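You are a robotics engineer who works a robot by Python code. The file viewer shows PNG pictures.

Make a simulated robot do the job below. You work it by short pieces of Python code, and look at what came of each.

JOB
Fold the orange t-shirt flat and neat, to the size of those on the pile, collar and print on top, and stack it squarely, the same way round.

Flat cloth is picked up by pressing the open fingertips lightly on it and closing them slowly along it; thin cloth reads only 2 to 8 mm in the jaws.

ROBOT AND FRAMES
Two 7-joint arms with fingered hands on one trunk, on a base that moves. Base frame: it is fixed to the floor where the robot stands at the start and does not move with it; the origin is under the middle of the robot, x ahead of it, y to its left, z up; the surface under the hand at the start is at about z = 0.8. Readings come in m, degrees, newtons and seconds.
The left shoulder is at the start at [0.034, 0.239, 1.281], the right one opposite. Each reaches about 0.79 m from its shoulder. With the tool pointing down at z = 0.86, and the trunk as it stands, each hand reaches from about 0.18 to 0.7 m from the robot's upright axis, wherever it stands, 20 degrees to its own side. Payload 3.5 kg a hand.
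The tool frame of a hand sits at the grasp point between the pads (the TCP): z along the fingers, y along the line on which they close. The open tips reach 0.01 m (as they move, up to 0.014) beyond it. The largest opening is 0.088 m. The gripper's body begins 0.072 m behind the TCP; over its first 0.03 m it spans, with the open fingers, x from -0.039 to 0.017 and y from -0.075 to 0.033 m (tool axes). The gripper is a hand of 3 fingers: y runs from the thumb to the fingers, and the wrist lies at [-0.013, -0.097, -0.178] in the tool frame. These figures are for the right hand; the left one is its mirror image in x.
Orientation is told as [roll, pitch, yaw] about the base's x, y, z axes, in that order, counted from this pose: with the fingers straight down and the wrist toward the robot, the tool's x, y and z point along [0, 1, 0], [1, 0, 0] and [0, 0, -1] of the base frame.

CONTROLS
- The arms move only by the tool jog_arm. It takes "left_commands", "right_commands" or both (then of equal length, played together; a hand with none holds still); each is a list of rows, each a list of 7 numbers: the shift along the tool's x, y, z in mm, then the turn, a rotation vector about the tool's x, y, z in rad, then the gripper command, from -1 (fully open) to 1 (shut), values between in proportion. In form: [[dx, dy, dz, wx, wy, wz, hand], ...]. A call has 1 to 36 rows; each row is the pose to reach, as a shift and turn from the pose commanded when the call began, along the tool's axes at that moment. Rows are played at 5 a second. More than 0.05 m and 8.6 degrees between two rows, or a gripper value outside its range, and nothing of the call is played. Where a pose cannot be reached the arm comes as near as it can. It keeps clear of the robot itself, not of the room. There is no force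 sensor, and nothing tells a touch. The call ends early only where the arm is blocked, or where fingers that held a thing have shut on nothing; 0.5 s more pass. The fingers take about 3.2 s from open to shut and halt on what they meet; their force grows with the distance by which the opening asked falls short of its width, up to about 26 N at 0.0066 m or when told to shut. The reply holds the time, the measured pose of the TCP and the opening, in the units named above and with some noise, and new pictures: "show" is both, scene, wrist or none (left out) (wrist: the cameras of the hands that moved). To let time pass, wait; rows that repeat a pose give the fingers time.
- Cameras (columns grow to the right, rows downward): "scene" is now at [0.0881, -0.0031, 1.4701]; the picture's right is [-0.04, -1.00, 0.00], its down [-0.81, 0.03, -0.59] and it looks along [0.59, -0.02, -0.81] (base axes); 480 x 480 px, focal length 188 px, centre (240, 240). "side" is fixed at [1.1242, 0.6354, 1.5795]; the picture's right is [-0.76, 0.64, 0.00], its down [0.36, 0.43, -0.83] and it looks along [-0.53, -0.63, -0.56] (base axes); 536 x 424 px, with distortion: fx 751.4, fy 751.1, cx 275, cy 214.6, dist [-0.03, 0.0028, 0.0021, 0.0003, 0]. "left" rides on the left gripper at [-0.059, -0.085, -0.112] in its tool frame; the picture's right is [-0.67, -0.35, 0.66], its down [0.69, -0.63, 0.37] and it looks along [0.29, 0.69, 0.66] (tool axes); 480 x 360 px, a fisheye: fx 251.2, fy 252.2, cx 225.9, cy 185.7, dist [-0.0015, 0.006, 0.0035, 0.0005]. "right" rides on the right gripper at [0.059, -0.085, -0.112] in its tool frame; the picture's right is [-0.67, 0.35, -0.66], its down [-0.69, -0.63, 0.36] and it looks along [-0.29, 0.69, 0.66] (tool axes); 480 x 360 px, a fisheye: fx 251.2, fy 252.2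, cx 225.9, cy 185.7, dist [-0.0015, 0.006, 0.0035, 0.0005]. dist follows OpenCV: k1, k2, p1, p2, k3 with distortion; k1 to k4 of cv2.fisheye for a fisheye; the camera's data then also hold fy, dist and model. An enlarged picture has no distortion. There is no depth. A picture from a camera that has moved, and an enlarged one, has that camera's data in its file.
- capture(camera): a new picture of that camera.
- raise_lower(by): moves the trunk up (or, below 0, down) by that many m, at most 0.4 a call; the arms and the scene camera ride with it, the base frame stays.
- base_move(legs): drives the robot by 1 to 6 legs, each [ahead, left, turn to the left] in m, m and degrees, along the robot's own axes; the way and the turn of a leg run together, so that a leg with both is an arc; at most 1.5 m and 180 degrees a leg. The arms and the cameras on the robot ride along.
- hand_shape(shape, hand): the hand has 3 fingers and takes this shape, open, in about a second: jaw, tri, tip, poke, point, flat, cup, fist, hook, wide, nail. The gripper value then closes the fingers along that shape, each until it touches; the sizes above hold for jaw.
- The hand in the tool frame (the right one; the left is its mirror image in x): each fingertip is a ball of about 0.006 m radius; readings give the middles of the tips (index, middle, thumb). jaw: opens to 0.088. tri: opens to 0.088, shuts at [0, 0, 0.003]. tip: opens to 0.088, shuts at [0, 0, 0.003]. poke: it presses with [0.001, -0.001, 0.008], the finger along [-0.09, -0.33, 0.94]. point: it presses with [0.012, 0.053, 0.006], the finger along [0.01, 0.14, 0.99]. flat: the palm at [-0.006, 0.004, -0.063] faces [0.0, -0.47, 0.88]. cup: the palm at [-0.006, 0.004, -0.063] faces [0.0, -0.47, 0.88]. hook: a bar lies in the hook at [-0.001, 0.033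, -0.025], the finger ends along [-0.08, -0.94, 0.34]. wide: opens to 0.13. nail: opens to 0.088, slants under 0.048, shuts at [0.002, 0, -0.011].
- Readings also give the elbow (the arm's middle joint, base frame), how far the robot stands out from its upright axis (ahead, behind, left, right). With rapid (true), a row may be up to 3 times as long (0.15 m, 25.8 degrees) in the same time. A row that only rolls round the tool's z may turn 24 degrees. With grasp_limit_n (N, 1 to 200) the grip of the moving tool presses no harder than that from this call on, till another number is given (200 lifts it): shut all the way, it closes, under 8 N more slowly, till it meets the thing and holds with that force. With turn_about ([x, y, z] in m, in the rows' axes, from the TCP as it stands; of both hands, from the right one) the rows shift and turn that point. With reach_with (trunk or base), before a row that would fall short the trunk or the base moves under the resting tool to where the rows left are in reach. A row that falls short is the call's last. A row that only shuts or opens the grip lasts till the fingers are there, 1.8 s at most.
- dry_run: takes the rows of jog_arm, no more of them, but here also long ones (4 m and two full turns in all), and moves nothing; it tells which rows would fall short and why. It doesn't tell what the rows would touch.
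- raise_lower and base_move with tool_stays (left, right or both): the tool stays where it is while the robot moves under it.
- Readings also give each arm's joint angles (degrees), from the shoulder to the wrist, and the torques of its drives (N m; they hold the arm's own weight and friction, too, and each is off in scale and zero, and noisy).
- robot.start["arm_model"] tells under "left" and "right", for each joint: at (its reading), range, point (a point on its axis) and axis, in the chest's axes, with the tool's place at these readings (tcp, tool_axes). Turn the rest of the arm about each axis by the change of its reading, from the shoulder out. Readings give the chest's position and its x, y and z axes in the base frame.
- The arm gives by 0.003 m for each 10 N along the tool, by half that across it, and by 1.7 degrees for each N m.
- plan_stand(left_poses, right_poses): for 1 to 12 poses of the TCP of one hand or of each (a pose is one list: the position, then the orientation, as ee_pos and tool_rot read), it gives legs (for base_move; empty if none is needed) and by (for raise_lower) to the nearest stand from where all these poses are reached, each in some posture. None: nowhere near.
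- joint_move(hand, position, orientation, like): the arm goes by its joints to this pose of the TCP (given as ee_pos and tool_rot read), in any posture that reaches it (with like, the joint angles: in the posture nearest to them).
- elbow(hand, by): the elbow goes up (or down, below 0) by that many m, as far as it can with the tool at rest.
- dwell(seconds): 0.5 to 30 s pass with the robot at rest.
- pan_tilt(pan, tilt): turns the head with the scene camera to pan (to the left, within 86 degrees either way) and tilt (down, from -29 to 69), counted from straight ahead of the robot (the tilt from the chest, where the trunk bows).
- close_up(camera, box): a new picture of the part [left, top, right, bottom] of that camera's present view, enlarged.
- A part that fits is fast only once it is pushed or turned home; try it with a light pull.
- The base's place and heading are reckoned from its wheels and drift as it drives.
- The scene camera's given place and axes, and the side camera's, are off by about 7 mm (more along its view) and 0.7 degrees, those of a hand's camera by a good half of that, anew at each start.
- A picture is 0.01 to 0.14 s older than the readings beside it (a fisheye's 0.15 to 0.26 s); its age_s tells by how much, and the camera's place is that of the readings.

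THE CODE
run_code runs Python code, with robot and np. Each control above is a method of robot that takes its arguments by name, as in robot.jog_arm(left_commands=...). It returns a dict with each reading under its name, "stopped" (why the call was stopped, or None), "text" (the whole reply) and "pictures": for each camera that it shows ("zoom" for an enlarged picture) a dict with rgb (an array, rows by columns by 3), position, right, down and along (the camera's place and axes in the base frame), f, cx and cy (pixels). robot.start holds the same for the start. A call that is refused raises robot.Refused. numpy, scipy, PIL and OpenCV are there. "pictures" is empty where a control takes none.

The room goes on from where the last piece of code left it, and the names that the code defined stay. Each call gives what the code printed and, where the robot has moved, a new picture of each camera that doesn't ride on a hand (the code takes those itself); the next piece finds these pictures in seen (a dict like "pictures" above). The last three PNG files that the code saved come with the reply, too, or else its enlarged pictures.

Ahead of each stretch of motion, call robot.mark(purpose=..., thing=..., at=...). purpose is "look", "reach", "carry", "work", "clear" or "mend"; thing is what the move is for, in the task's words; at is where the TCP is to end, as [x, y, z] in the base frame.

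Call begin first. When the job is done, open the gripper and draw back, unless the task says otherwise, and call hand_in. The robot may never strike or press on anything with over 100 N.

Request:
begin()

```text
The code runs in /workdir/runs/start0.
clock: 0.0
left_ee_pos: [0.5365, 0.1629, 1.1188]
left_tool_rot: [-0.2, -0.1, 0.0]
left_opening: 0.0876
left_shape: jaw
left_fingertips: [[-0.0049, 0.0496, 0.0018], [0.0096, 0.0497, 0.003], [0.0, -0.0503, 0.0015]]
left_joint angles: [46.2, 0.4, 4.8, 103.7, 50.3, -140.5, 61.1]
left_joint torques: [13.36, 1.55, -0.25, 4.27, 0.02, 0.21, 0.05]
left_elbow: [0.256, 0.211, 1.078]
right_ee_pos: [0.381, -0.2131, 1.0465]
right_tool_rot: [0.0, 0.1, 0.0]
right_opening: 0.0876
right_shape: jaw
right_fingertips: [[0.0044, 0.0498, 0.0015], [-0.009, 0.0504, 0.0031], [-0.0001, -0.0495, 0.0002]]
right_joint angles: [15.9, -7.9, 5.0, 138.5, 54.0, -150.7, 55.2]
right_joint torques: [6.43, -1.07, -0.76, 2.65, 0.06, 0.23, -0.01]
right_elbow: [0.119, -0.196, 0.992]
trunk travel left (down, up): [-0.35, 0.104]
robot x, y, heading: [-0.0021, 0.0011, -0.1]
stands out: [0.6, 0.23, 0.31, 0.3]
chest position: [-0.0182, -0.0001, 1.2754]
chest axes: [[0.9995, 0.0, -0.0325], [0.0, 1.0, 0.0001], [0.0325, -0.0001, 0.9995]]
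head pan, tilt: [-2.2, 52.1]
at 0 s; pictures: scene, side
```

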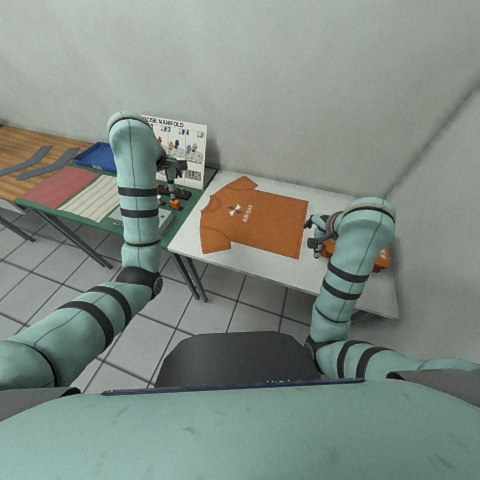

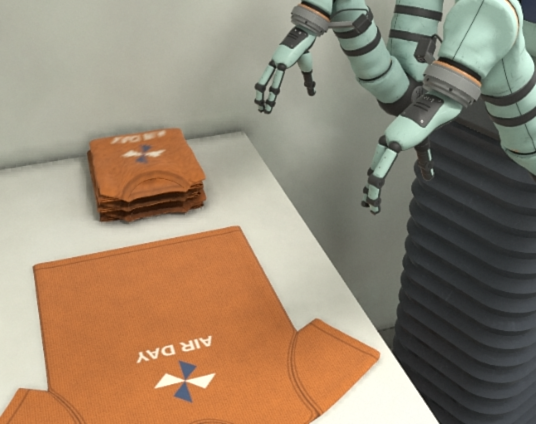

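```python
from PIL import Image
import cv2, json
print(robot.start.keys())
for k,v in robot.start['pictures'].items():
    print(k, {a:(b if a!='rgb' else b.shape) for a,b in v.items()})
print(robot.start['arm_model'])
z1=robot.close_up(camera='scene', box=[185,155,325,295])
z2=robot.close_up(camera='side', box=[70,110,220,240])
z3=robot.close_up(camera='scene', box=[290,190,410,310])
for z in (z1,z2,z3):
    print({a:(b if a!='rgb' else b.shape) for a,b in z['pictures']['zoom'].items()})
```

```text
dict_keys(['stopped', 'text', 'clock', 'left_ee_pos', 'left_tool_rot', 'left_opening', 'left_shape', 'left_fingertips', 'left_joint angles', 'left_joint torques', 'left_elbow', 'right_ee_pos', 'right_tool_rot', 'right_opening', 'right_shape', 'right_fingertips', 'right_joint angles', 'right_joint torques', 'right_elbow', 'trunk travel left (down, up)', 'robot x, y, heading', 'stands out', 'chest position', 'chest axes', 'head pan, tilt', 'pictures', 'arm_model'])
scene {'position': array([ 0.0881, -0.0031,  1.4701]), 'right': array([-0.0377, -0.9993,  0.0012]), 'down': array([-0.808 ,  0.0298, -0.5884]), 'along': array([ 0.5879, -0.0231, -0.8086]), 'f': 187.9, 'cx': 240.0, 'cy': 240.0, 'age_s': 0.046, 'rgb': (480, 480, 3)}
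right {'position': array([ 0.2963, -0.1535,  1.1591]), 'right': array([ 0.3505, -0.6694,  0.655 ]), 'down': array([-0.6309, -0.6856, -0.3631]), 'along': array([ 0.6922, -0.286 , -0.6626]), 'f': 251.2, 'cx': 225.9, 'cy': 185.7, 'fy': 252.2, 'dist': array([-0.0015,  0.006 ,  0.0035,  0.0005]), 'model': 'fisheye', 'age_s': 0.25, 'rgb': (360, 480, 3)}
left {'position': array([0.4508, 0.1042, 1.2309]), 'right': array([-0.3479, -0.6722, -0.6536]), 'down': array([-0.6286,  0.6844, -0.3694]), 'along': array([ 0.6956,  0.2823, -0.6606]), 'f': 251.2, 'cx': 225.9, 'cy': 185.7, 'fy': 252.2, 'dist': array([-0.0015,  0.006 ,  0.0035,  0.0005]), 'model': 'fisheye', 'age_s': 0.226, 'rgb': (360, 480, 3)}
side {'position': array([1.1242, 0.6354, 1.5795]), 'right': array([-0.7649,  0.6441,  0.    ]), 'down': array([ 0.3609,  0.4286, -0.8282]), 'along': array([-0.5335, -0.6335, -0.5604]), 'f': 751.4, 'cx': 275.0, 'cy': 214.6, 'fy': 751.1, 'dist': array([-0.03  ,  0.0028,  0.0021,  0.0003,  0.    ]), 'model': 'radial', 'age_s': 0.048, 'rgb': (424, 536, 3)}
{'left': {'at': [46.2, 0.39, 4.76, 103.74, 50.34, -140.46, 61.1], 'range': [[-66.0, 170.0], [-23.0, 147.0], [-147.0, 147.0], [2.0, 144.0], [-164.0, 164.0], [-164.0, 164.0], [-172.0, 172.0]], 'point': [[0.0374, 0.1731, 0.0011], [0.0518, 0.2387, 0.007], [0.1143, 0.2314, -0.0578], [0.2806, 0.2107, -0.1888], [0.3526, 0.1975, -0.1267], [0.4539, 0.1764, 0.0378], [0.4885, 0.1762, -0.0048]], 'axis': [[0.0006, -0.9554, -0.2955], [0.6908, -0.2132, 0.6909], [-0.6924, 0.0804, 0.717], [-0.1504, -0.988, -0.0345], [-0.5211, 0.1089, -0.8465], [-0.9038, -0.4187, -0.0883], [-0.6306, 0.003, 0.7761]], 'slides': [False, False, False, False, False, False, False], 'tcp': [0.5572, 0.163, -0.1363], 'tool_axes': [[0.0002, 1.0, -0.0037], [0.9993, -0.0001, 0.0366], [0.0366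, -0.0037, -0.9993]]}, 'right': {'at': [15.92, -7.9, 4.96, 138.46, 53.98, -150.66, 55.2], 'range': [[-66.0, 170.0], [-23.0, 147.0], [-147.0, 147.0], [2.0, 144.0], [-164.0, 164.0], [-164.0, 164.0], [-172.0, 172.0]], 'point': [[0.0374, -0.1729, 0.0011], [0.0429, -0.2401, 0.0019], [0.0655, -0.2268, -0.0845], [0.1462, -0.1958, -0.2789], [0.2135, -0.2034, -0.211], [0.3018, -0.2255, -0.0392], [0.3363, -0.2255, -0.0821]], 'axis': [[-0.0006, -0.9553, 0.2956], [-0.9611, -0.0811, -0.264], [0.2504, 0.1476, -0.9568], [0.033, -0.989, -0.144], [0.4542, -0.1134, 0.8836], [0.8676, -0.4941, 0.0566], [0.627, -0.0006, -0.779]], 'slides': [False, False, False, False, False, False, False], 'tcp': [0.4043, -0.2129, -0.2139], 'tool_axes': [[-0.0001, 1.0, -0.0009], [0.9995, 0.0001, 0.0319], [0.0319, -0.0009, -0.9995]]}}
{'position': array([ 0.0881, -0.0031,  1.4701]), 'right': array([-0.0377, -0.9993,  0.0012]), 'down': array([-0.808 ,  0.0298, -0.5884]), 'along': array([ 0.5879, -0.0231, -0.8086]), 'f': 644.2, 'cx': 188.6, 'cy': 291.4, 'age_s': 0.046, 'rgb': (480, 480, 3)}
{'position': array([1.1242, 0.6354, 1.5795]), 'right': array([-0.7649,  0.6441,  0.    ]), 'down': array([ 0.3609,  0.4286, -0.8282]), 'along': array([-0.5335, -0.6335, -0.5604]), 'f': 2423.2, 'cx': 688.4, 'cy': 339.0, 'age_s': 0.048, 'rgb': (421, 536, 3)}
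{'position': array([ 0.0881, -0.0031,  1.4701]), 'right': array([-0.0377, -0.9993,  0.0012]), 'down': array([-0.808 ,  0.0298, -0.5884]), 'along': array([ 0.5879, -0.0231, -0.8086]), 'f': 751.6, 'cx': -200.0, 'cy': 200.0, 'age_s': 0.046, 'rgb': (480, 480, 3)}
at 0 s; pictures: 002_zoom.png, 003_zoom.png, 004_zoom.png
```

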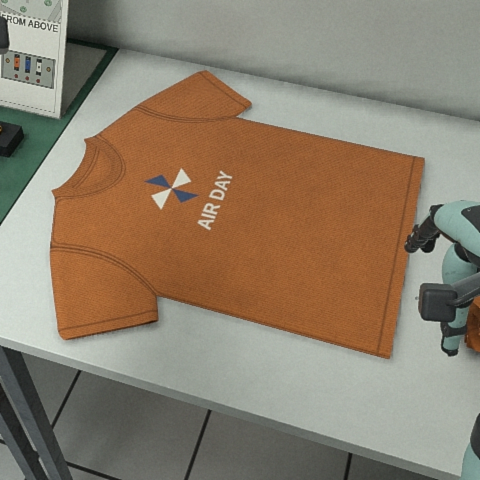

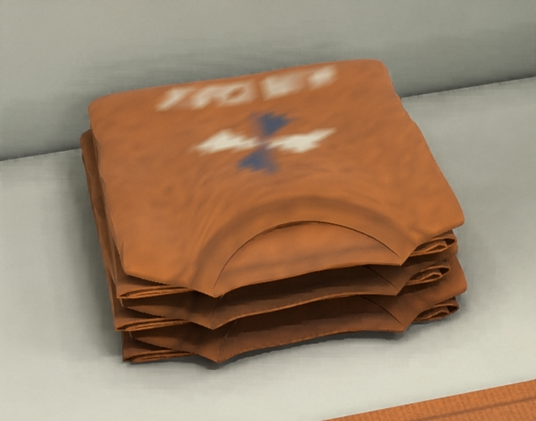

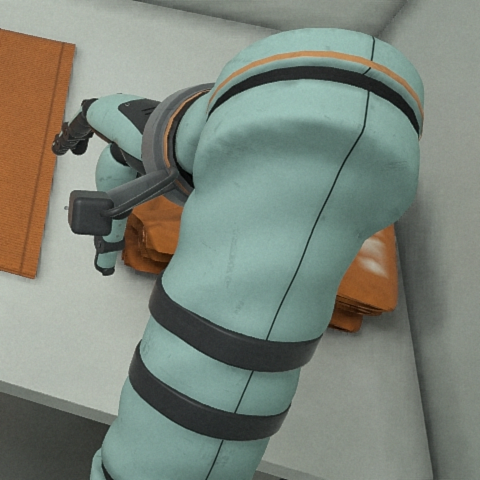

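```python
def ray(p,u,v):
    fx=p['f']; fy=p.get('fy',fx)
    K=np.array([[fx,0,p['cx']],[0,fy,p['cy']],[0,0,1.]])
    pt=np.array([[[u,v]]],float)
    m=p.get('model')
    if m=='fisheye': x,y=cv2.fisheye.undistortPoints(pt,K,np.array(p['dist'],float))[0,0]
    elif m=='radial': x,y=cv2.undistortPoints(pt,K,np.array(p['dist'],float))[0,0]
    else: x,y=(u-p['cx'])/fx,(v-p['cy'])/fy
    d=x*np.array(p['right'])+y*np.array(p['down'])+np.array(p['along'])
    return np.array(p['position']),d/np.linalg.norm(d)
def onz(p,u,v,z=0.8):
    o,d=ray(p,u,v); return o+d*(z-o[2])/d[2]
def proj(p,P):
    P=np.atleast_2d(np.array(P,float))-p['position']
    c=np.stack([P@p['right'],P@p['down'],P@p['along']],1)
    fx=p['f']; fy=p.get('fy',fx)
    x=c[:,0]/c[:,2]; y=c[:,1]/c[:,2]
    m=p.get('model')
    if m=='fisheye':
        r=np.hypot(c[:,0],c[:,1]); th=np.arctan2(r,c[:,2]); k=p['dist']
        td=th*(1+k[0]*th**2+k[1]*th**4+k[2]*th**6+k[3]*th**8)
        x=c[:,0]/np.maximum(r,1e-9)*td; y=c[:,1]/np.maximum(r,1e-9)*td
    elif m=='radial':
        k1,k2,p1,p2,k3=p['dist']; r2=x*x+y*y; s=1+k1*r2+k2*r2*r2+k3*r2**3
        x,y=x*s+2*p1*x*y+p2*(r2+2*x*x), y*s+p1*(r2+2*y*y)+2*p2*x*y
    uv=np.stack([x*fx+p['cx'],y*fy+p['cy']],1)
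    uv[c[:,2]<=0.01]=-1e4
    return uv
def tri(*obs):
    A=np.zeros((3,3));b=np.zeros(3);rs=[]
    for p,u,v in obs:
        o,d=ray(p,u,v); M=np.eye(3)-np.outer(d,d); A+=M;b+=M@o; rs.append((o,M))
    X=np.linalg.solve(A,b); return X,[np.linalg.norm(M@(X-o)) for o,M in rs]
np.set_printoptions(precision=4,suppress=True,linewidth=150)
S0=robot.start['pictures']; Z1=z1['pictures']['zoom'];Z2=z2['pictures']['zoom'];Z3=z3['pictures']['zoom']
for n,a,b in [('hem near',(391,358),(240,226)),('hem far',(425,158),(33,265)),('armpit near',(158,296),(297,331)),('sleeve near low',(158,321),(316,319)),('sleeve near top',(62,339),(380,353)),('armpit far',(238,117),(48,391)),('sleeve far low',(251,104),(20,388)),('logo',(171,189),(185,380))]:
    print(n,tri((Z1,*a),(S0['side'],*b)), onz(Z1,*a), onz(S0['side'],*b))
def ortho(p,x0,x1,y0,y1,z=0.8,s=1000,grid=0.05,name=None):
    # picture up = +x, picture right = -y
    xs=np.arange(x1,x0,-1/s); ys=np.arange(y1,y0,-1/s)
    X,Y=np.meshgrid(xs,ys,indexing='ij')
    uv=proj(p,np.stack([X.ravel(),Y.ravel(),np.full(X.size,z)],1)).reshape(X.shape+(2,)).astype(np.float32)
    im=cv2.remap(np.ascontiguousarray(p['rgb']),uv[...,0]-0.5*0,uv[...,1],cv2.INTER_CUBIC)
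    if grid:
        ov=im.copy()
        for gx in np.arange(np.ceil(x0/grid)*grid,x1,grid):
            r=int(round((x1-gx)*s)); cv2.line(ov,(0,r),(im.shape[1],r),(0,255,255),1)
        for gy in np.arange(np.ceil(y0/grid)*grid,y1,grid):
            c=int(round((y1-gy)*s)); cv2.line(ov,(c,0),(c,im.shape[0]),(0,255,255),1)
        im=cv2.addWeighted(im,0.7,ov,0.3,0)
        for gx in np.arange(np.ceil(x0/grid)*grid,x1,grid):
            r=int(round((x1-gx)*s)); cv2.putText(im,'%.2f'%gx,(0,r),0,0.35,(0,0,255),1)
        for gy in np.arange(np.ceil(y0/grid)*grid,y1,grid):
            c=int(round((y1-gy)*s)); cv2.putText(im,'%.2f'%gy,(c-14,10),0,0.35,(0,0,255),1)
    if name: Image.fromarray(im).save(name)
    return im
ortho(S0['scene'],0.2,1.05,-0.75,0.4,name='o1.png')
ortho(S0['side'],0.2,1.05,-0.75,0.4,name='o2.png')
im=np.hstack([S0['left']['rgb'],S0['right']['rgb']]); Image.fromarray(im).resize((1440,540)).save('w.png')
```

```text
hem near (array([ 0.4609, -0.2542,  0.8079]), [np.float64(0.0035618825734283896), np.float64(0.0035618825734284594)]) [ 0.4679 -0.2606  0.8   ] [ 0.4543 -0.2584  0.8   ]
hem far (array([ 0.7974, -0.381 ,  0.8116]), [np.float64(0.001926074757055663), np.float64(0.00192607475705588)]) [ 0.812  -0.3897  0.8   ] [ 0.7925 -0.3933  0.8   ]
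armpit near (array([0.5635, 0.0183, 0.8066]), [np.float64(0.0016925698678067855), np.float64(0.0016925698678068892)]) [0.5695 0.0172 0.8   ] [0.5583 0.0149 0.8   ]
sleeve near low (array([0.5249, 0.0185, 0.808 ]), [np.float64(0.0014640147223487652), np.float64(0.0014640147223487793)]) [0.5312 0.0175 0.8   ] [0.5183 0.0136 0.8   ]
sleeve near top (array([0.5037, 0.1332, 0.8086]), [np.float64(9.552817848869316e-05), np.float64(9.552817848856632e-05)]) [0.5092 0.1349 0.8   ] [0.4967 0.1276 0.8   ]
armpit far (array([ 0.9038, -0.1107,  0.8089]), [np.float64(0.0026900155811677706), np.float64(0.0026900155811677845)]) [ 0.9177 -0.1144  0.8   ] [ 0.9007 -0.1158  0.8   ]
sleeve far low (array([ 0.9316, -0.1347,  0.8128]), [np.float64(0.0012549852447902223), np.float64(0.0012549852447902388)]) [ 0.9495 -0.1383  0.8   ] [ 0.9281 -0.1459  0.8   ]
logo (array([ 0.7493, -0.0032,  0.8105]), [np.float64(0.0005193604977121794), np.float64(0.0005193604977123406)]) [ 0.7603 -0.0036  0.8   ] [ 0.7441 -0.0113  0.8   ]
at 0 s; pictures: o1.png, o2.png, w.png
```

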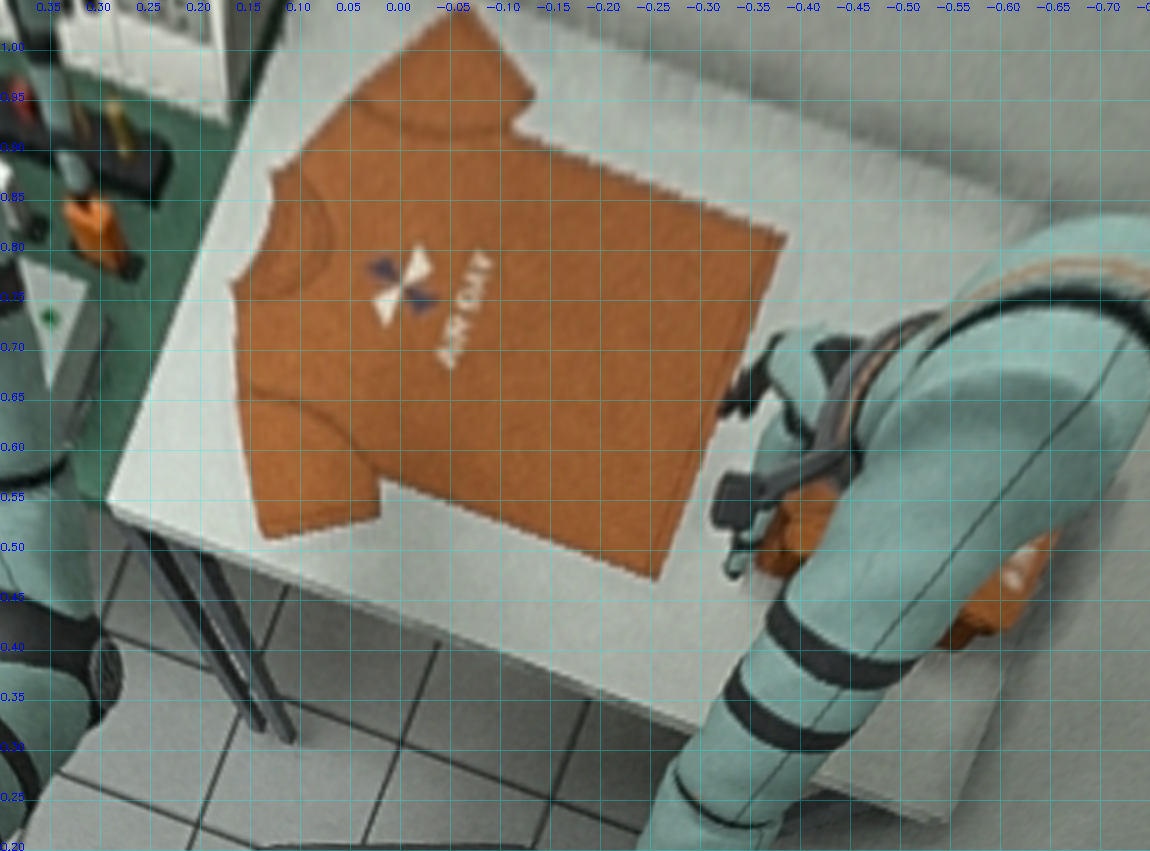

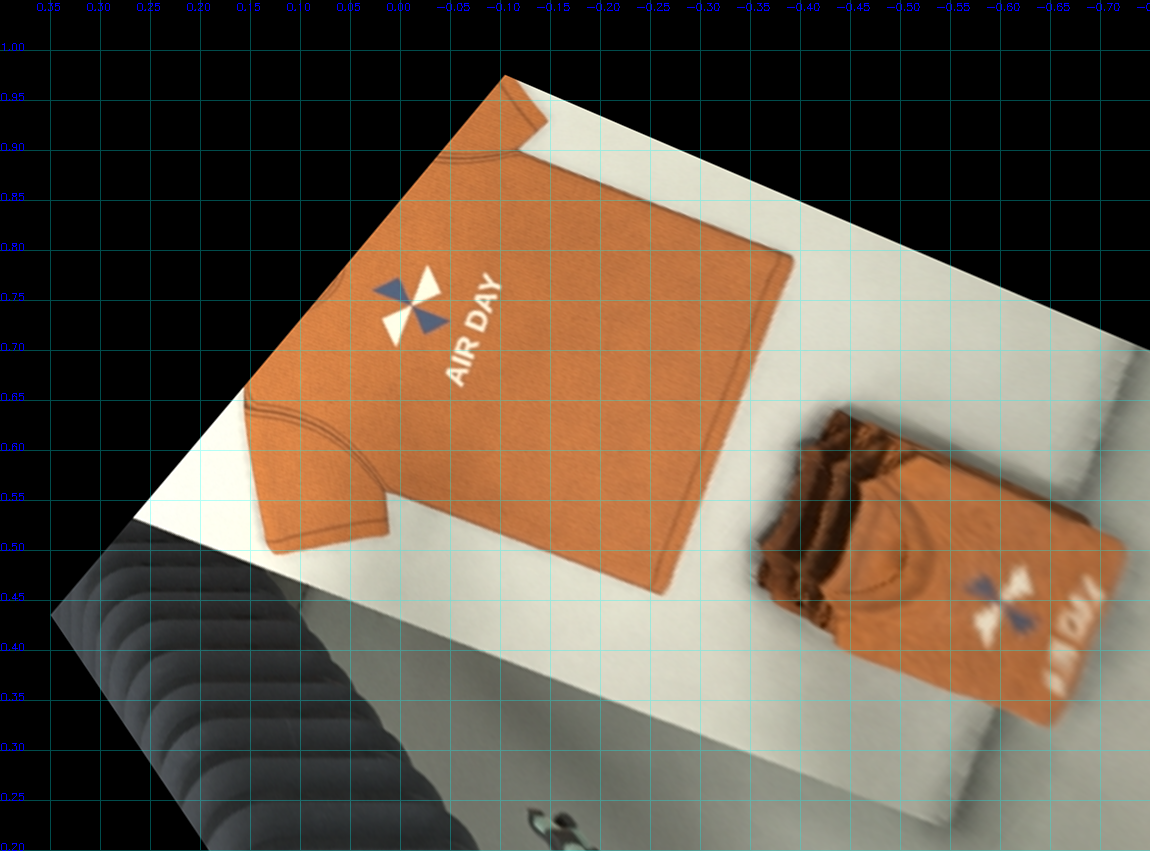

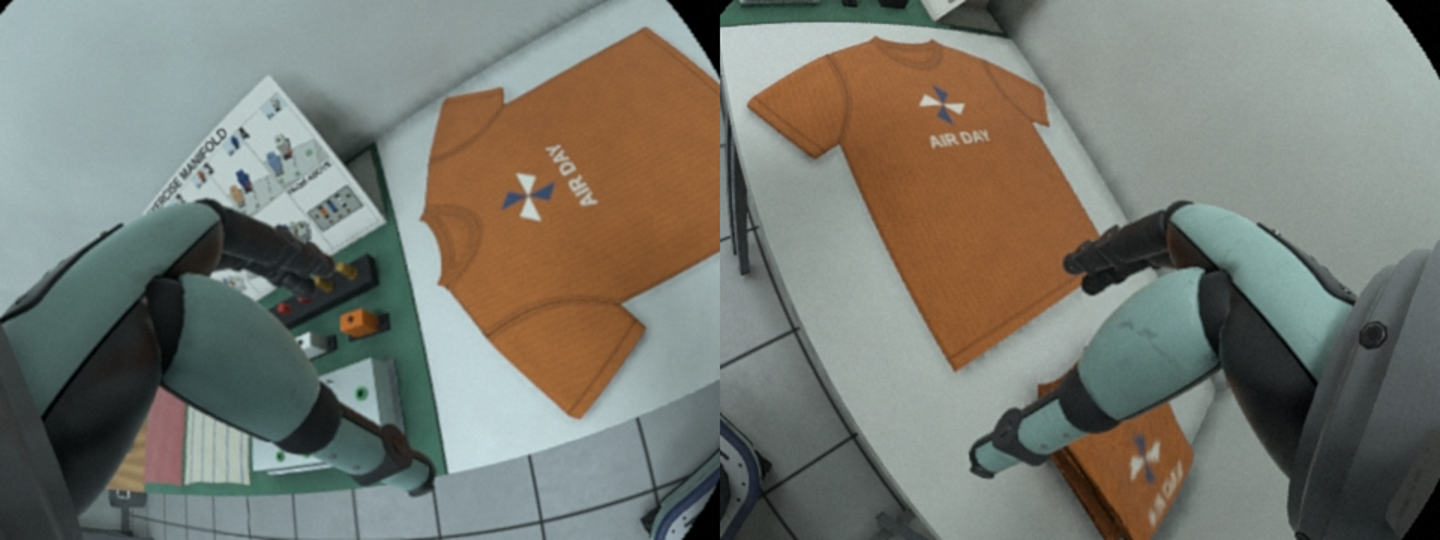

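```python
def cu(cam,box):
    return robot.close_up(camera=cam,box=box)['pictures']['zoom']
ZR1=cu('right',[190,220,350,360])
ZR2=cu('right',[0,0,300,260])
ZL1=cu('left',[250,0,480,330])
for z in (ZR1,ZR2,ZL1): print({a:(b if a!='rgb' else b.shape) for a,b in z.items()})
```

```text
{'position': array([ 0.2963, -0.1535,  1.1591]), 'right': array([ 0.3505, -0.6694,  0.655 ]), 'down': array([-0.6309, -0.6856, -0.3631]), 'along': array([ 0.6922, -0.286 , -0.6626]), 'f': 578.4, 'cx': 99.4, 'cy': -65.9, 'age_s': 0.25, 'rgb': (480, 480, 3)}
{'position': array([ 0.2963, -0.1535,  1.1591]), 'right': array([ 0.3505, -0.6694,  0.655 ]), 'down': array([-0.6309, -0.6856, -0.3631]), 'along': array([ 0.6922, -0.286 , -0.6626]), 'f': 186.7, 'cx': 400.1, 'cy': 400.1, 'age_s': 0.25, 'rgb': (480, 480, 3)}
{'position': array([0.4508, 0.1042, 1.2309]), 'right': array([-0.3479, -0.6722, -0.6536]), 'down': array([-0.6286,  0.6844, -0.3694]), 'along': array([ 0.6956,  0.2823, -0.6606]), 'f': 111.9, 'cx': 239.8, 'cy': 239.8, 'age_s': 0.226, 'rgb': (480, 480, 3)}
at 0 s; pictures: 005_zoom.png, 006_zoom.png, 007_zoom.png
```

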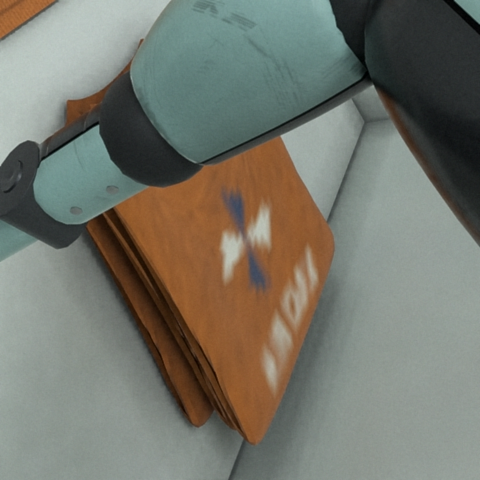

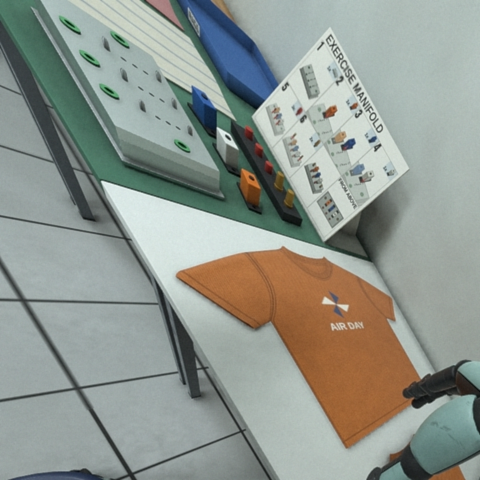

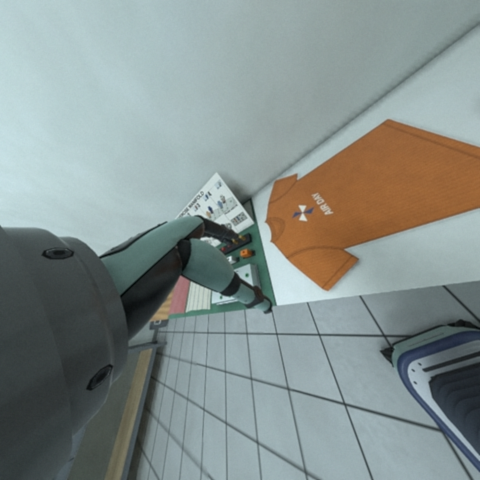

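```python
TH=np.radians(-21.0)
U=np.array([np.cos(TH),np.sin(TH),0]); V=np.array([-np.sin(TH),np.cos(TH),0]); ZZ=np.array([0,0,1.])
def T2B(u,v,z): return u*U+v*V+z*ZZ
def B2T(P): P=np.array(P); return np.stack([P@U,P@V,P[...,2]],-1)
def orthoT(p,u0=0.38,u1=1.05,v0=-0.48,v1=0.52,z=0.805,s=1000,grid=0.05,name=None):
    us=np.arange(u1,u0,-1/s); vs=np.arange(v1,v0,-1/s)
    X,Y=np.meshgrid(us,vs,indexing='ij')
    P=X.ravel()[:,None]*U+Y.ravel()[:,None]*V+z*ZZ
    uv=proj(p,P).reshape(X.shape+(2,)).astype(np.float32)
    im=cv2.remap(np.ascontiguousarray(p['rgb']),uv[...,0]-0.5,uv[...,1]-0.5,cv2.INTER_CUBIC)
    if grid:
        ov=im.copy()
        gu=np.arange(np.ceil(u0/grid)*grid,u1,grid); gv=np.arange(np.ceil(v0/grid)*grid,v1,grid)
        for gx in gu:
            r=int(round((u1-gx)*s)); cv2.line(ov,(0,r),(im.shape[1],r),(0,255,255),1)
        for gy in gv:
            c=int(round((v1-gy)*s)); cv2.line(ov,(c,0),(c,im.shape[0]),(0,255,255),1)
        im=cv2.addWeighted(im,0.72,ov,0.28,0)
        for gx in gu:
            r=int(round((u1-gx)*s)); cv2.putText(im,'%.2f'%gx,(0,r),0,0.35,(0,0,255),1)
        for gy in gv:
            c=int(round((v1-gy)*s)); cv2.putText(im,'%.2f'%gy,(c-14,10),0,0.35,(0,0,255),1)
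    if name: Image.fromarray(im).save(name)
    return im
orthoT(Z1,name='o1.png'); orthoT(S0['left'],name='o2.png'); orthoT(S0['right'],name='o3.png')
for n,obs in [('pile logo',[(Z2,265,141),(ZR1,246,240)]),('pile near-right corner',[(Z2,381,60),(ZR1,253,445)]),('pile far-right',[(Z2,90,102),(ZR1,335,240)])]:
    X,e=tri(*obs); print(n,X,B2T(X),e)
for z in (0.85,0.855,0.86):
    print(z,[B2T(onz(Z2,*q,z))[:2] for q in [(381,60),(90,102),(125,274),(465,222),(215,296),(402,266),(265,141)]])
print([B2T(onz(Z2,*q,0.803))[:2] for q in [(123,362),(459,310),(218,363),(402,333)]])
```

```text
pile logo [ 0.4931 -0.5132  0.8556] [ 0.6443 -0.3025  0.8556] [np.float64(0.0005966953784058229), np.float64(0.0005966953784058008)]
pile near-right corner [ 0.3814 -0.5527  0.8569] [ 0.5541 -0.3793  0.8569] [np.float64(4.9500280405749276e-05), np.float64(4.9500280405768934e-05)]
pile far-right [ 0.5518 -0.6226  0.8583] [ 0.7383 -0.3835  0.8583] [np.float64(0.0012794754921144646), np.float64(0.0012794754921142994)]
0.85 [array([ 0.5516, -0.3923]), array([ 0.7372, -0.3966]), array([ 0.7456, -0.1871]), array([ 0.5516, -0.1791]), array([ 0.7019, -0.1481]), array([ 0.5972, -0.1446]), array([ 0.6428, -0.3113])]
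0.855 [array([ 0.5534, -0.3828]), array([ 0.7378, -0.387 ]), array([ 0.7461, -0.179 ]), array([ 0.5534, -0.171 ]), array([ 0.7027, -0.1403]), array([ 0.5987, -0.1368]), array([ 0.644 , -0.3023])]
0.86 [array([ 0.5553, -0.3733]), array([ 0.7383, -0.3775]), array([ 0.7466, -0.1709]), array([ 0.5553, -0.163 ]), array([ 0.7036, -0.1325]), array([ 0.6003, -0.1289]), array([ 0.6453, -0.2934])]
[array([ 0.7551, -0.1708]), array([ 0.5626, -0.1605]), array([ 0.7047, -0.1523]), array([ 0.5996, -0.1479])]
at 0 s; pictures: o1.png, o2.png, o3.png
```

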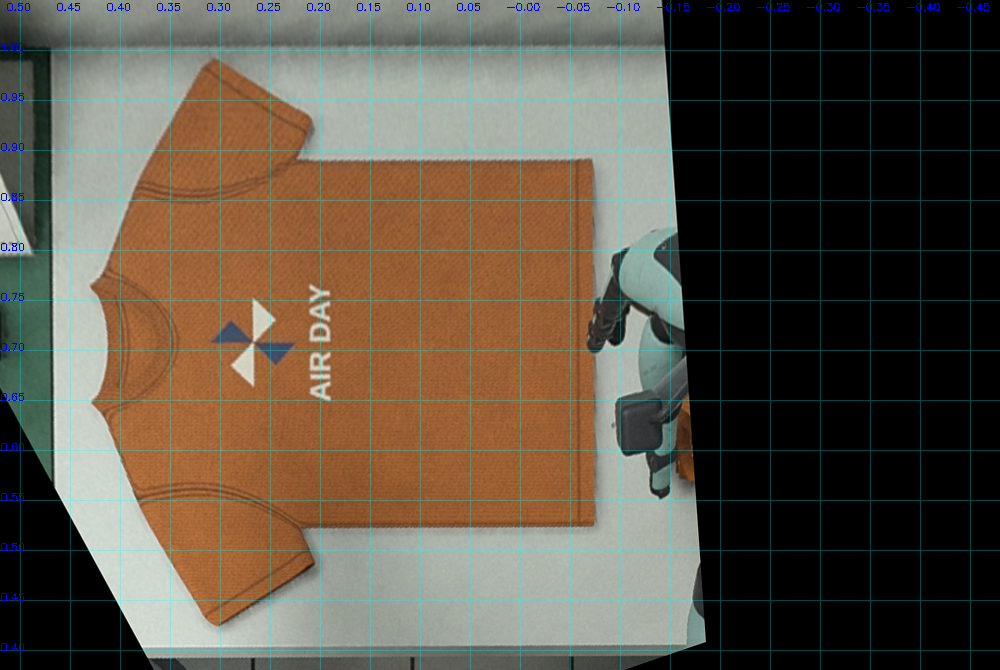

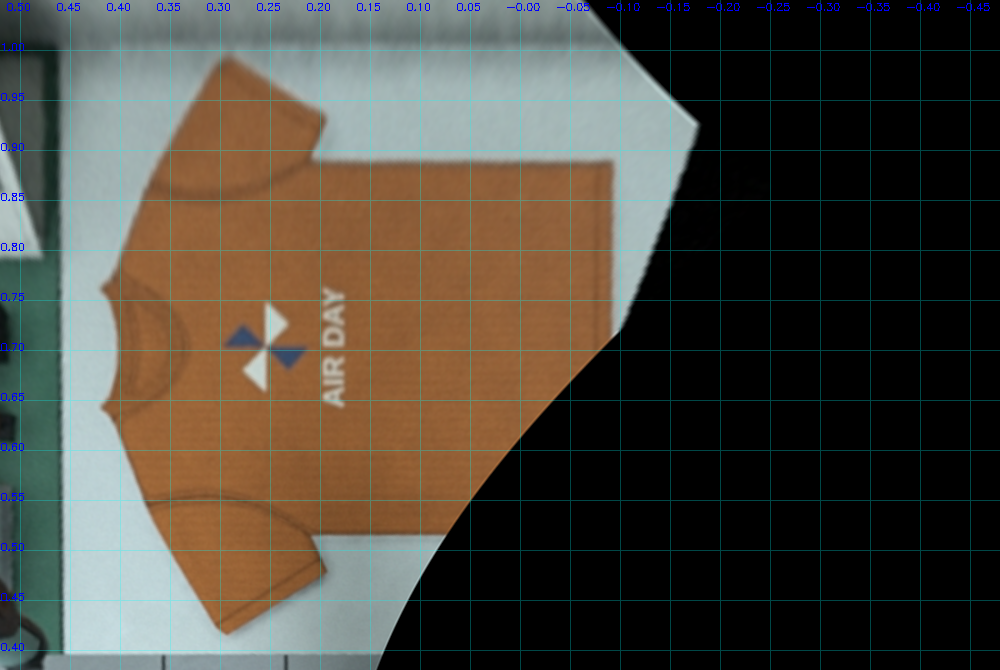

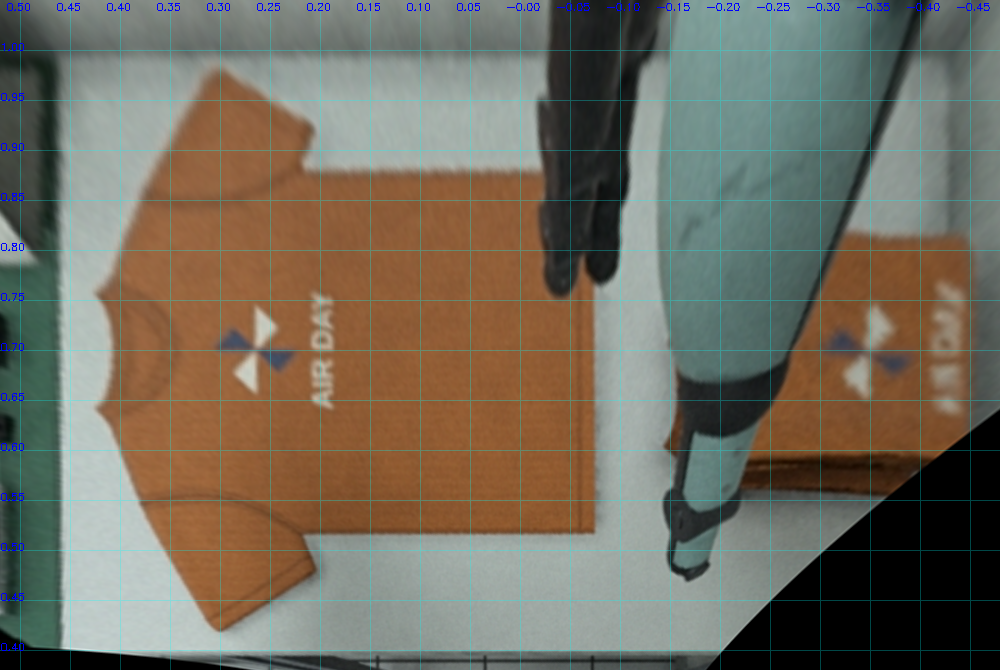

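```python
A=cu('side',[290,300,400,400]); B=cu('side',[150,165,220,225]); C=cu('scene',[190,185,245,240])
```

```text
at 0 s; pictures: 008_zoom.png, 009_zoom.png, 010_zoom.png
```

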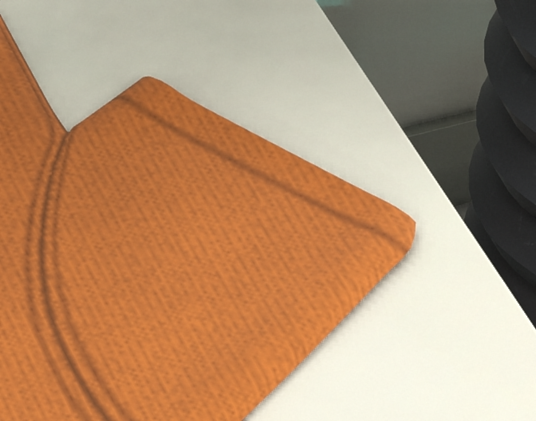

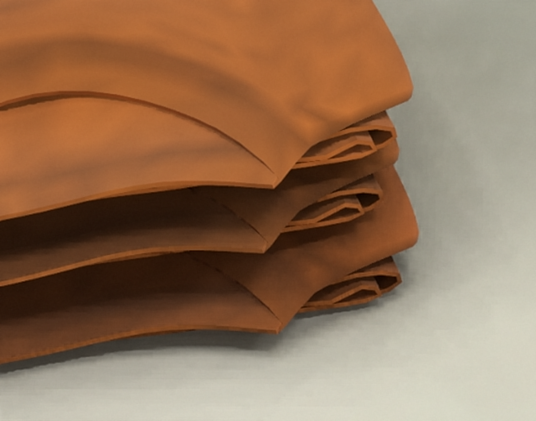

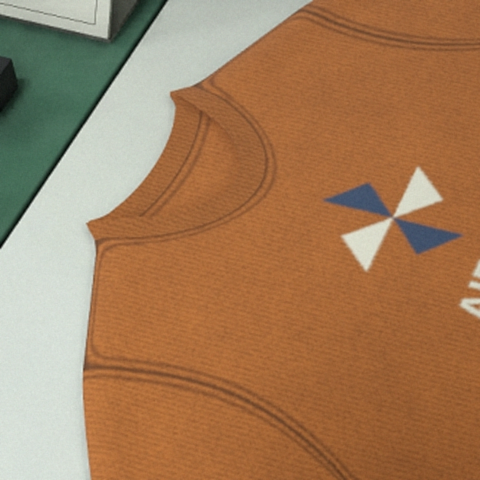

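```python
A=cu('side',[230,0,380,130]); B=cu('side',[340,40,520,230]); C=cu('side',[190,200,270,270])
```

```text
at 0 s; pictures: 011_zoom.png, 012_zoom.png, 013_zoom.png
```

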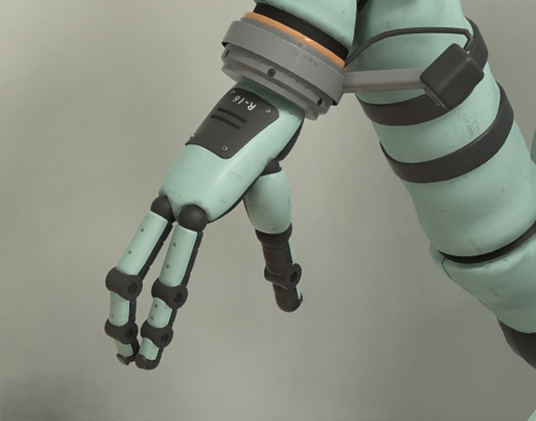

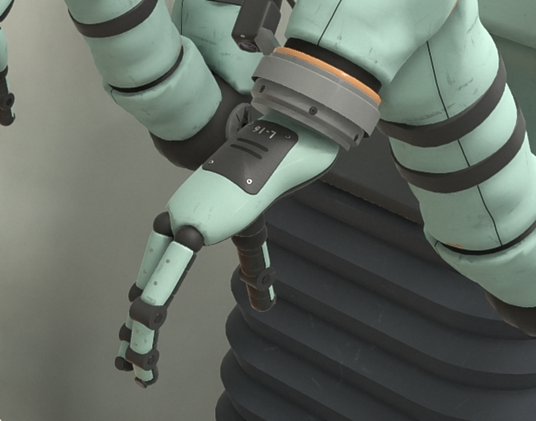

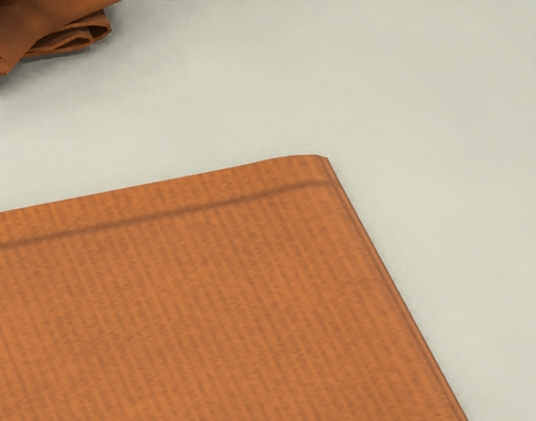

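```python
from scipy.spatial.transform import Rotation as Rot
from scipy.optimize import least_squares
AM=robot.start['arm_model']
R0=np.array([[0,1,0],[1,0,0],[0,0,-1.]]).T
def rpy2R(rpy): return Rot.from_euler('xyz',rpy,degrees=True).as_matrix()@R0
def R2rpy(R): return Rot.from_matrix(R@R0.T).as_euler('xyz',degrees=True)
def fk(h,q):
    m=AM[h]; R=np.eye(3); t=np.zeros(3); pts=[]
    for i in range(7):
        p=np.array(m['point'][i]); a=np.array(m['axis'][i]); a=a/np.linalg.norm(a)
        pts.append(R@p+t)
        Ri=Rot.from_rotvec(a*np.radians(q[i]-m['at'][i])).as_matrix()
        t=R@(p-Ri@p)+t; R=R@Ri
    return R@np.array(m['tcp'])+t, R@np.array(m['tool_axes']).T, np.array(pts)
st=robot.start
cp=np.array(st['chest position']); cR=np.array(st['chest axes']).T
for h in ('left','right'):
    p,R,pts=fk(h,st[h+'_joint angles']); print(cR@p+cp, st[h+'_ee_pos'], R2rpy(cR@R)); print((cR@pts.T).T+cp)
for uv in [(418,155),(408,230),(400,290),(396,345)]:
    o,d=ray(S0['side'],*uv); s=-(o[:2]@d[:2])/(d[:2]@d[:2]); P=o+s*d; print('bellows',P,np.hypot(*P[:2]))
for uv in [(385,352),(392,345),(440,325),(465,322),(400,385),(440,430)]:
    print('base',[onz(ZL1,*uv,z)[:2] for z in (0.05,0.15,0.25)])
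for uv in [(178,340),(215,333),(270,331),(300,340)]:
    print('bellows scene',[onz(S0['scene'],*uv,z)[:2] for z in (0.7,0.9,1.1)])
A=cu('left',[380,250,480,360])
import inspect
print([m for m in dir(robot) if not m.startswith('_')])
```

```text
[0.5343 0.1634 1.1209] [0.5365, 0.1629, 1.1188] [-0.1617 -0.1822  0.0679]
[[0.0192 0.173  1.2753]
 [0.0338 0.2386 1.2807]
 [0.0942 0.2313 1.2139]
 [0.2561 0.2107 1.0776]
 [0.3302 0.1975 1.1373]
 [0.4369 0.1765 1.2983]
 [0.4701 0.1764 1.2546]]
[ 0.3788 -0.2133  1.0484] [0.381, -0.2131, 1.0465] [-0.0611  0.0373 -0.0276]
[[ 0.0192 -0.173   1.2753]
 [ 0.0247 -0.2402  1.2759]
 [ 0.0445 -0.2269  1.1888]
 [ 0.1188 -0.1959  0.9918]
 [ 0.1882 -0.2036  1.0575]
 [ 0.282  -0.2258  1.2264]
 [ 0.3151 -0.2258  1.1824]]
bellows [ 0.111  -0.1443  0.8718] 0.18207172098215774
bellows [ 0.1124 -0.1456  0.6965] 0.18388902753794062
bellows [ 0.1135 -0.1466  0.5381] 0.18542042548455626
bellows [ 0.1092 -0.1425  0.3763] 0.17947454434571516
base [array([0.2081, 0.1647]), array([0.2287, 0.1596]), array([0.2492, 0.1545])]
base [array([0.2214, 0.1113]), array([0.2408, 0.1107]), array([0.2602, 0.1101])]
base [array([ 0.224 , -0.1191]), array([ 0.2432, -0.1002]), array([ 0.2624, -0.0813])]
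base [array([ 0.2058, -0.1941]), array([ 0.2265, -0.1689]), array([ 0.2473, -0.1436])]
base [array([0.0991, 0.2226]), array([0.1289, 0.2125]), array([0.1587, 0.2025])]
base [array([-0.0274,  0.2209]), array([0.0131, 0.2111]), array([0.0536, 0.2012])]
bellows scene [array([0.205 , 0.2182]), array([0.1746, 0.1607]), array([0.1443, 0.1033])]
bellows scene [array([0.2232, 0.0841]), array([0.1881, 0.0615]), array([0.153 , 0.0388])]
bellows scene [array([ 0.2223, -0.1216]), array([ 0.1875, -0.0908]), array([ 0.1526, -0.06  ])]
bellows scene [array([ 0.1883, -0.2272]), array([ 0.1622, -0.169 ]), array([ 0.1362, -0.1108])]
['Refused', 'start']
at 0 s; pictures: 014_zoom.png
```

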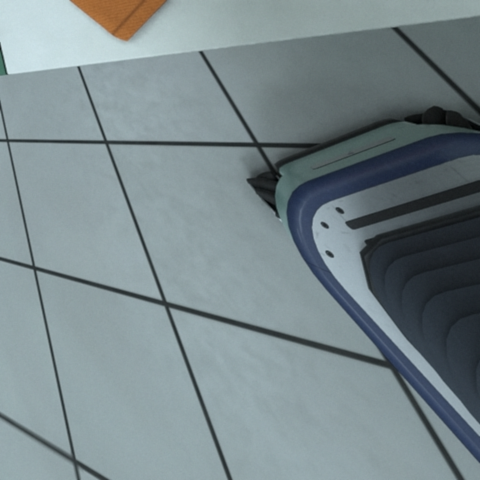

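```python
def ik(h,p,R,q0,w=0.003):
    rng=np.array(AM[h]['range'])
    def f(q):
        pp,RR,_=fk(h,q)
        return np.r_[(pp-p)*10,Rot.from_matrix(RR@R.T).as_rotvec()*2,w*np.radians(q-q0)]
    r=least_squares(f,np.clip(q0,rng[:,0]+2.1,rng[:,1]-2.1),bounds=(rng[:,0]+2,rng[:,1]-2),max_nfev=60)
    e=f(r.x); return r.x,np.linalg.norm(e[:3])/10,np.degrees(np.linalg.norm(e[3:6])/2)
def testT(h,stand,poses,dz=0,q0=None,verbose=True):
    # stand=(u,v,heading rel table); poses: (u,v,z,roll,pitch,yaw) in table axes
    Rb=Rot.from_euler('z',stand[2],degrees=True).as_matrix(); tb=np.array([stand[0],stand[1],0])
    c=Rb@(cp+[0,0,dz])+tb; C=Rb@cR
    q=np.array(st[h+'_joint angles']) if q0 is None else q0
    out=[]
    for P in poses:
        p=C.T@(np.array(P[:3])-c); R=C.T@rpy2R(P[3:])
        q,e,a=ik(h,p,R,q); pts=(C@fk(h,q)[2].T).T+c
        out.append((q,e,a,pts))
        if verbose: print(h,np.round(P,3),'q',np.round(q),'err %.3f %.1f'%(e,a),'elbow',pts[3].round(2),'wr',pts[5].round(2))
    return out
print(rpy2R([0,-40,0]))
for h,v in (('left',0.38),('right',-0.055)):
    testT(h,(0.16,0.15,0),[(0.607,v,0.81,0,0,0),(0.8,v,1.0,0,0,0),(0.75,v,0.92,0,-20,0),(0.55,v,0.82,0,-50,0),(0.72,v,0.81,0,0,0),(0.53,v,1.0,0,0,0),(0.6,v,0.92,0,20,0),(0.70,v,0.82,0,50,0),(0.74,v,0.86,0,50,0)])
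```

```text
[[ 0.      0.766   0.6428]
 [ 1.      0.      0.    ]
 [ 0.      0.6428 -0.766 ]]
left [0.607 0.38  0.81  0.    0.    0.   ] q [  5.   9.  -7.  96.  23. -72.  30.] err 0.000 0.0 elbow [0.23 0.43 0.98] wr [0.51 0.39 0.99]
left [0.8  0.38 1.   0.   0.   0.  ] q [ 48.  12.   3.  68.  35. -91.  33.] err 0.000 0.0 elbow [0.43 0.42 1.09] wr [0.7  0.39 1.18]
left [  0.75   0.38   0.92   0.   -20.     0.  ] q [ 22.  12.  -5.  86.  17. -57.  29.] err 0.000 0.0 elbow [0.32 0.44 1.01] wr [0.6  0.39 1.05]
left [  0.55   0.38   0.82   0.   -50.     0.  ] q [-20.   1.  -5.  91.  -6.  20.  -4.] err 0.000 0.0 elbow [0.09 0.39 0.98] wr [0.35 0.39 0.86]
left [0.72 0.38 0.81 0.   0.   0.  ] q [ 27.  -1.  13.  67.  15. -63.  13.] err 0.000 0.0 elbow [0.34 0.38 1.01] wr [0.62 0.39 0.99]
left [0.53 0.38 1.   0.   0.   0.  ] q [   8.  -20.   13.  137.   34. -127.   23.] err 0.000 0.0 elbow [0.24 0.29 0.99] wr [0.43 0.39 1.18]
left [ 0.6   0.38  0.92  0.   20.    0.  ] q [  24.  -12.   20.  102.   31. -127.   30.] err 0.000 0.0 elbow [0.31 0.32 1.01] wr [0.57 0.39 1.12]
left [ 0.7   0.38  0.82  0.   50.    0.  ] q [ 62.   9.  19.  11.  23. -90.  26.] err 0.025 7.1 elbow [0.47 0.39 1.15] wr [0.73 0.39 1.03]
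left [ 0.74  0.38  0.86  0.   50.    0.  ] q [ 66.  10.  24.  11.  19. -92.  27.] err 0.035 10.1 elbow [0.48 0.39 1.18] wr [0.75 0.39 1.07]
right [ 0.607 -0.055  0.81   0.     0.     0.   ] q [  6.  10. -12.  96.  21. -72.  37.] err 0.000 0.0 elbow [ 0.23 -0.14  0.98] wr [ 0.51 -0.07  0.99]
right [ 0.8   -0.055  1.     0.     0.     0.   ] q [ 48.  12.  -1.  68.  35. -90.  37.] err 0.000 0.0 elbow [ 0.43 -0.11  1.1 ] wr [ 0.7  -0.07  1.18]
right [  0.75   -0.055   0.92    0.    -20.      0.   ] q [ 23.  12. -10.  86.  14. -58.  36.] err 0.000 0.0 elbow [ 0.32 -0.14  1.01] wr [ 0.6  -0.07  1.05]
right [  0.55   -0.055   0.82    0.    -50.      0.   ] q [-11.  24. -36.  91. -93. -43. 136.] err 0.000 0.0 elbow [ 0.13 -0.2   1.  ] wr [ 0.35 -0.07  0.86]
right [ 0.72  -0.055  0.81   0.     0.     0.   ] q [ 35.  27. -40.  67.  34. -57.  56.] err 0.000 0.0 elbow [ 0.37 -0.19  1.06] wr [ 0.62 -0.07  0.99]
right [ 0.53  -0.055  1.     0.     0.     0.   ] q [  13.   36.  -22.  137.   60. -121.   85.] err 0.000 0.0 elbow [ 0.27 -0.26  1.04] wr [ 0.43 -0.07  1.18]
right [ 0.6   -0.055  0.92   0.    20.     0.   ] q [  26.   29.  -23.  102.   69. -118.   73.] err 0.000 0.0 elbow [ 0.34 -0.22  1.04] wr [ 0.57 -0.07  1.12]
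right [ 0.7   -0.055  0.82   0.    50.     0.   ] q [ 62.  11. -27.  11.  67. -88.  32.] err 0.025 7.1 elbow [ 0.47 -0.08  1.15] wr [ 0.73 -0.07  1.03]
right [ 0.74  -0.055  0.86   0.    50.     0.   ] q [ 67.  13. -34.  11.  75. -90.  33.] err 0.035 10.1 elbow [ 0.48 -0.08  1.18] wr [ 0.75 -0.07  1.07]
at 0 s; pictures: none, as the robot has not moved
```

```python
def show(r,keys=('clock','stopped','left_ee_pos','left_tool_rot','left_opening','right_ee_pos','right_tool_rot','right_opening','robot x, y, heading','chest position')):
    print({k:r.get(k) for k in keys})
    for h in ('left','right'):
        print(h,'T',B2T(np.array(r[h+'_ee_pos'])),'q',r[h+'_joint angles'],'tq',r[h+'_joint torques'])
x,y,hd=st['robot x, y, heading']
goal=T2B(0.16,0.155,0)[:2]-[x,y]; dth=np.radians(-21.0-hd)
d=Rot.from_euler('z',-np.radians(hd)-dth/2).as_matrix()[:2,:2]@goal/np.sinc(dth/2/np.pi)
print(d,np.degrees(dth))
robot.mark(purpose='reach',thing='orange t-shirt',at=T2B(0.607,0.38,0.81).tolist())
r=robot.base_move(legs=[[float(d[0]),float(d[1]),float(np.degrees(dth))]])
show(r); print(B2T(np.array(r['robot x, y, heading'][:2]+[0])))
last=r
def cap(c): return robot.capture(camera=c)['pictures'][c]
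P1={c:cap(c) for c in ('left','right','scene','side')}
orthoT(P1['left'],name='o1.png'); orthoT(P1['right'],name='o2.png'); orthoT(P1['scene'],name='o3.png')
```

```text
[0.1888 0.1234] -20.9
{'clock': 2.3, 'stopped': None, 'left_ee_pos': [0.7616, 0.0432, 1.1185], 'left_tool_rot': [-0.2, 0.0, -21.1], 'left_opening': 0.0876, 'right_ee_pos': [0.4813, -0.2515, 1.0462], 'right_tool_rot': [-0.1, 0.2, -21.1], 'right_opening': 0.0876, 'robot x, y, heading': [0.2024, 0.085, -21.0], 'chest position': [0.186, 0.0911, 1.2754]}
left T [0.6955 0.3133 1.1185] q [46.2, 0.3, 4.8, 103.8, 50.4, -140.7, 61.2] tq [12.92, 0.71, 0.4, 3.83, 0.04, 0.26, 0.07]
right T [ 0.5395 -0.0623  1.0462] q [15.9, -8.0, 5.0, 138.5, 54.0, -150.7, 55.2] tq [6.02, -1.33, -0.89, 2.79, 0.1, 0.15, -0.03]
[0.1585 0.1519 0.    ]
at 2 s; pictures: scene, side, o1.png, o2.png, o3.png
```

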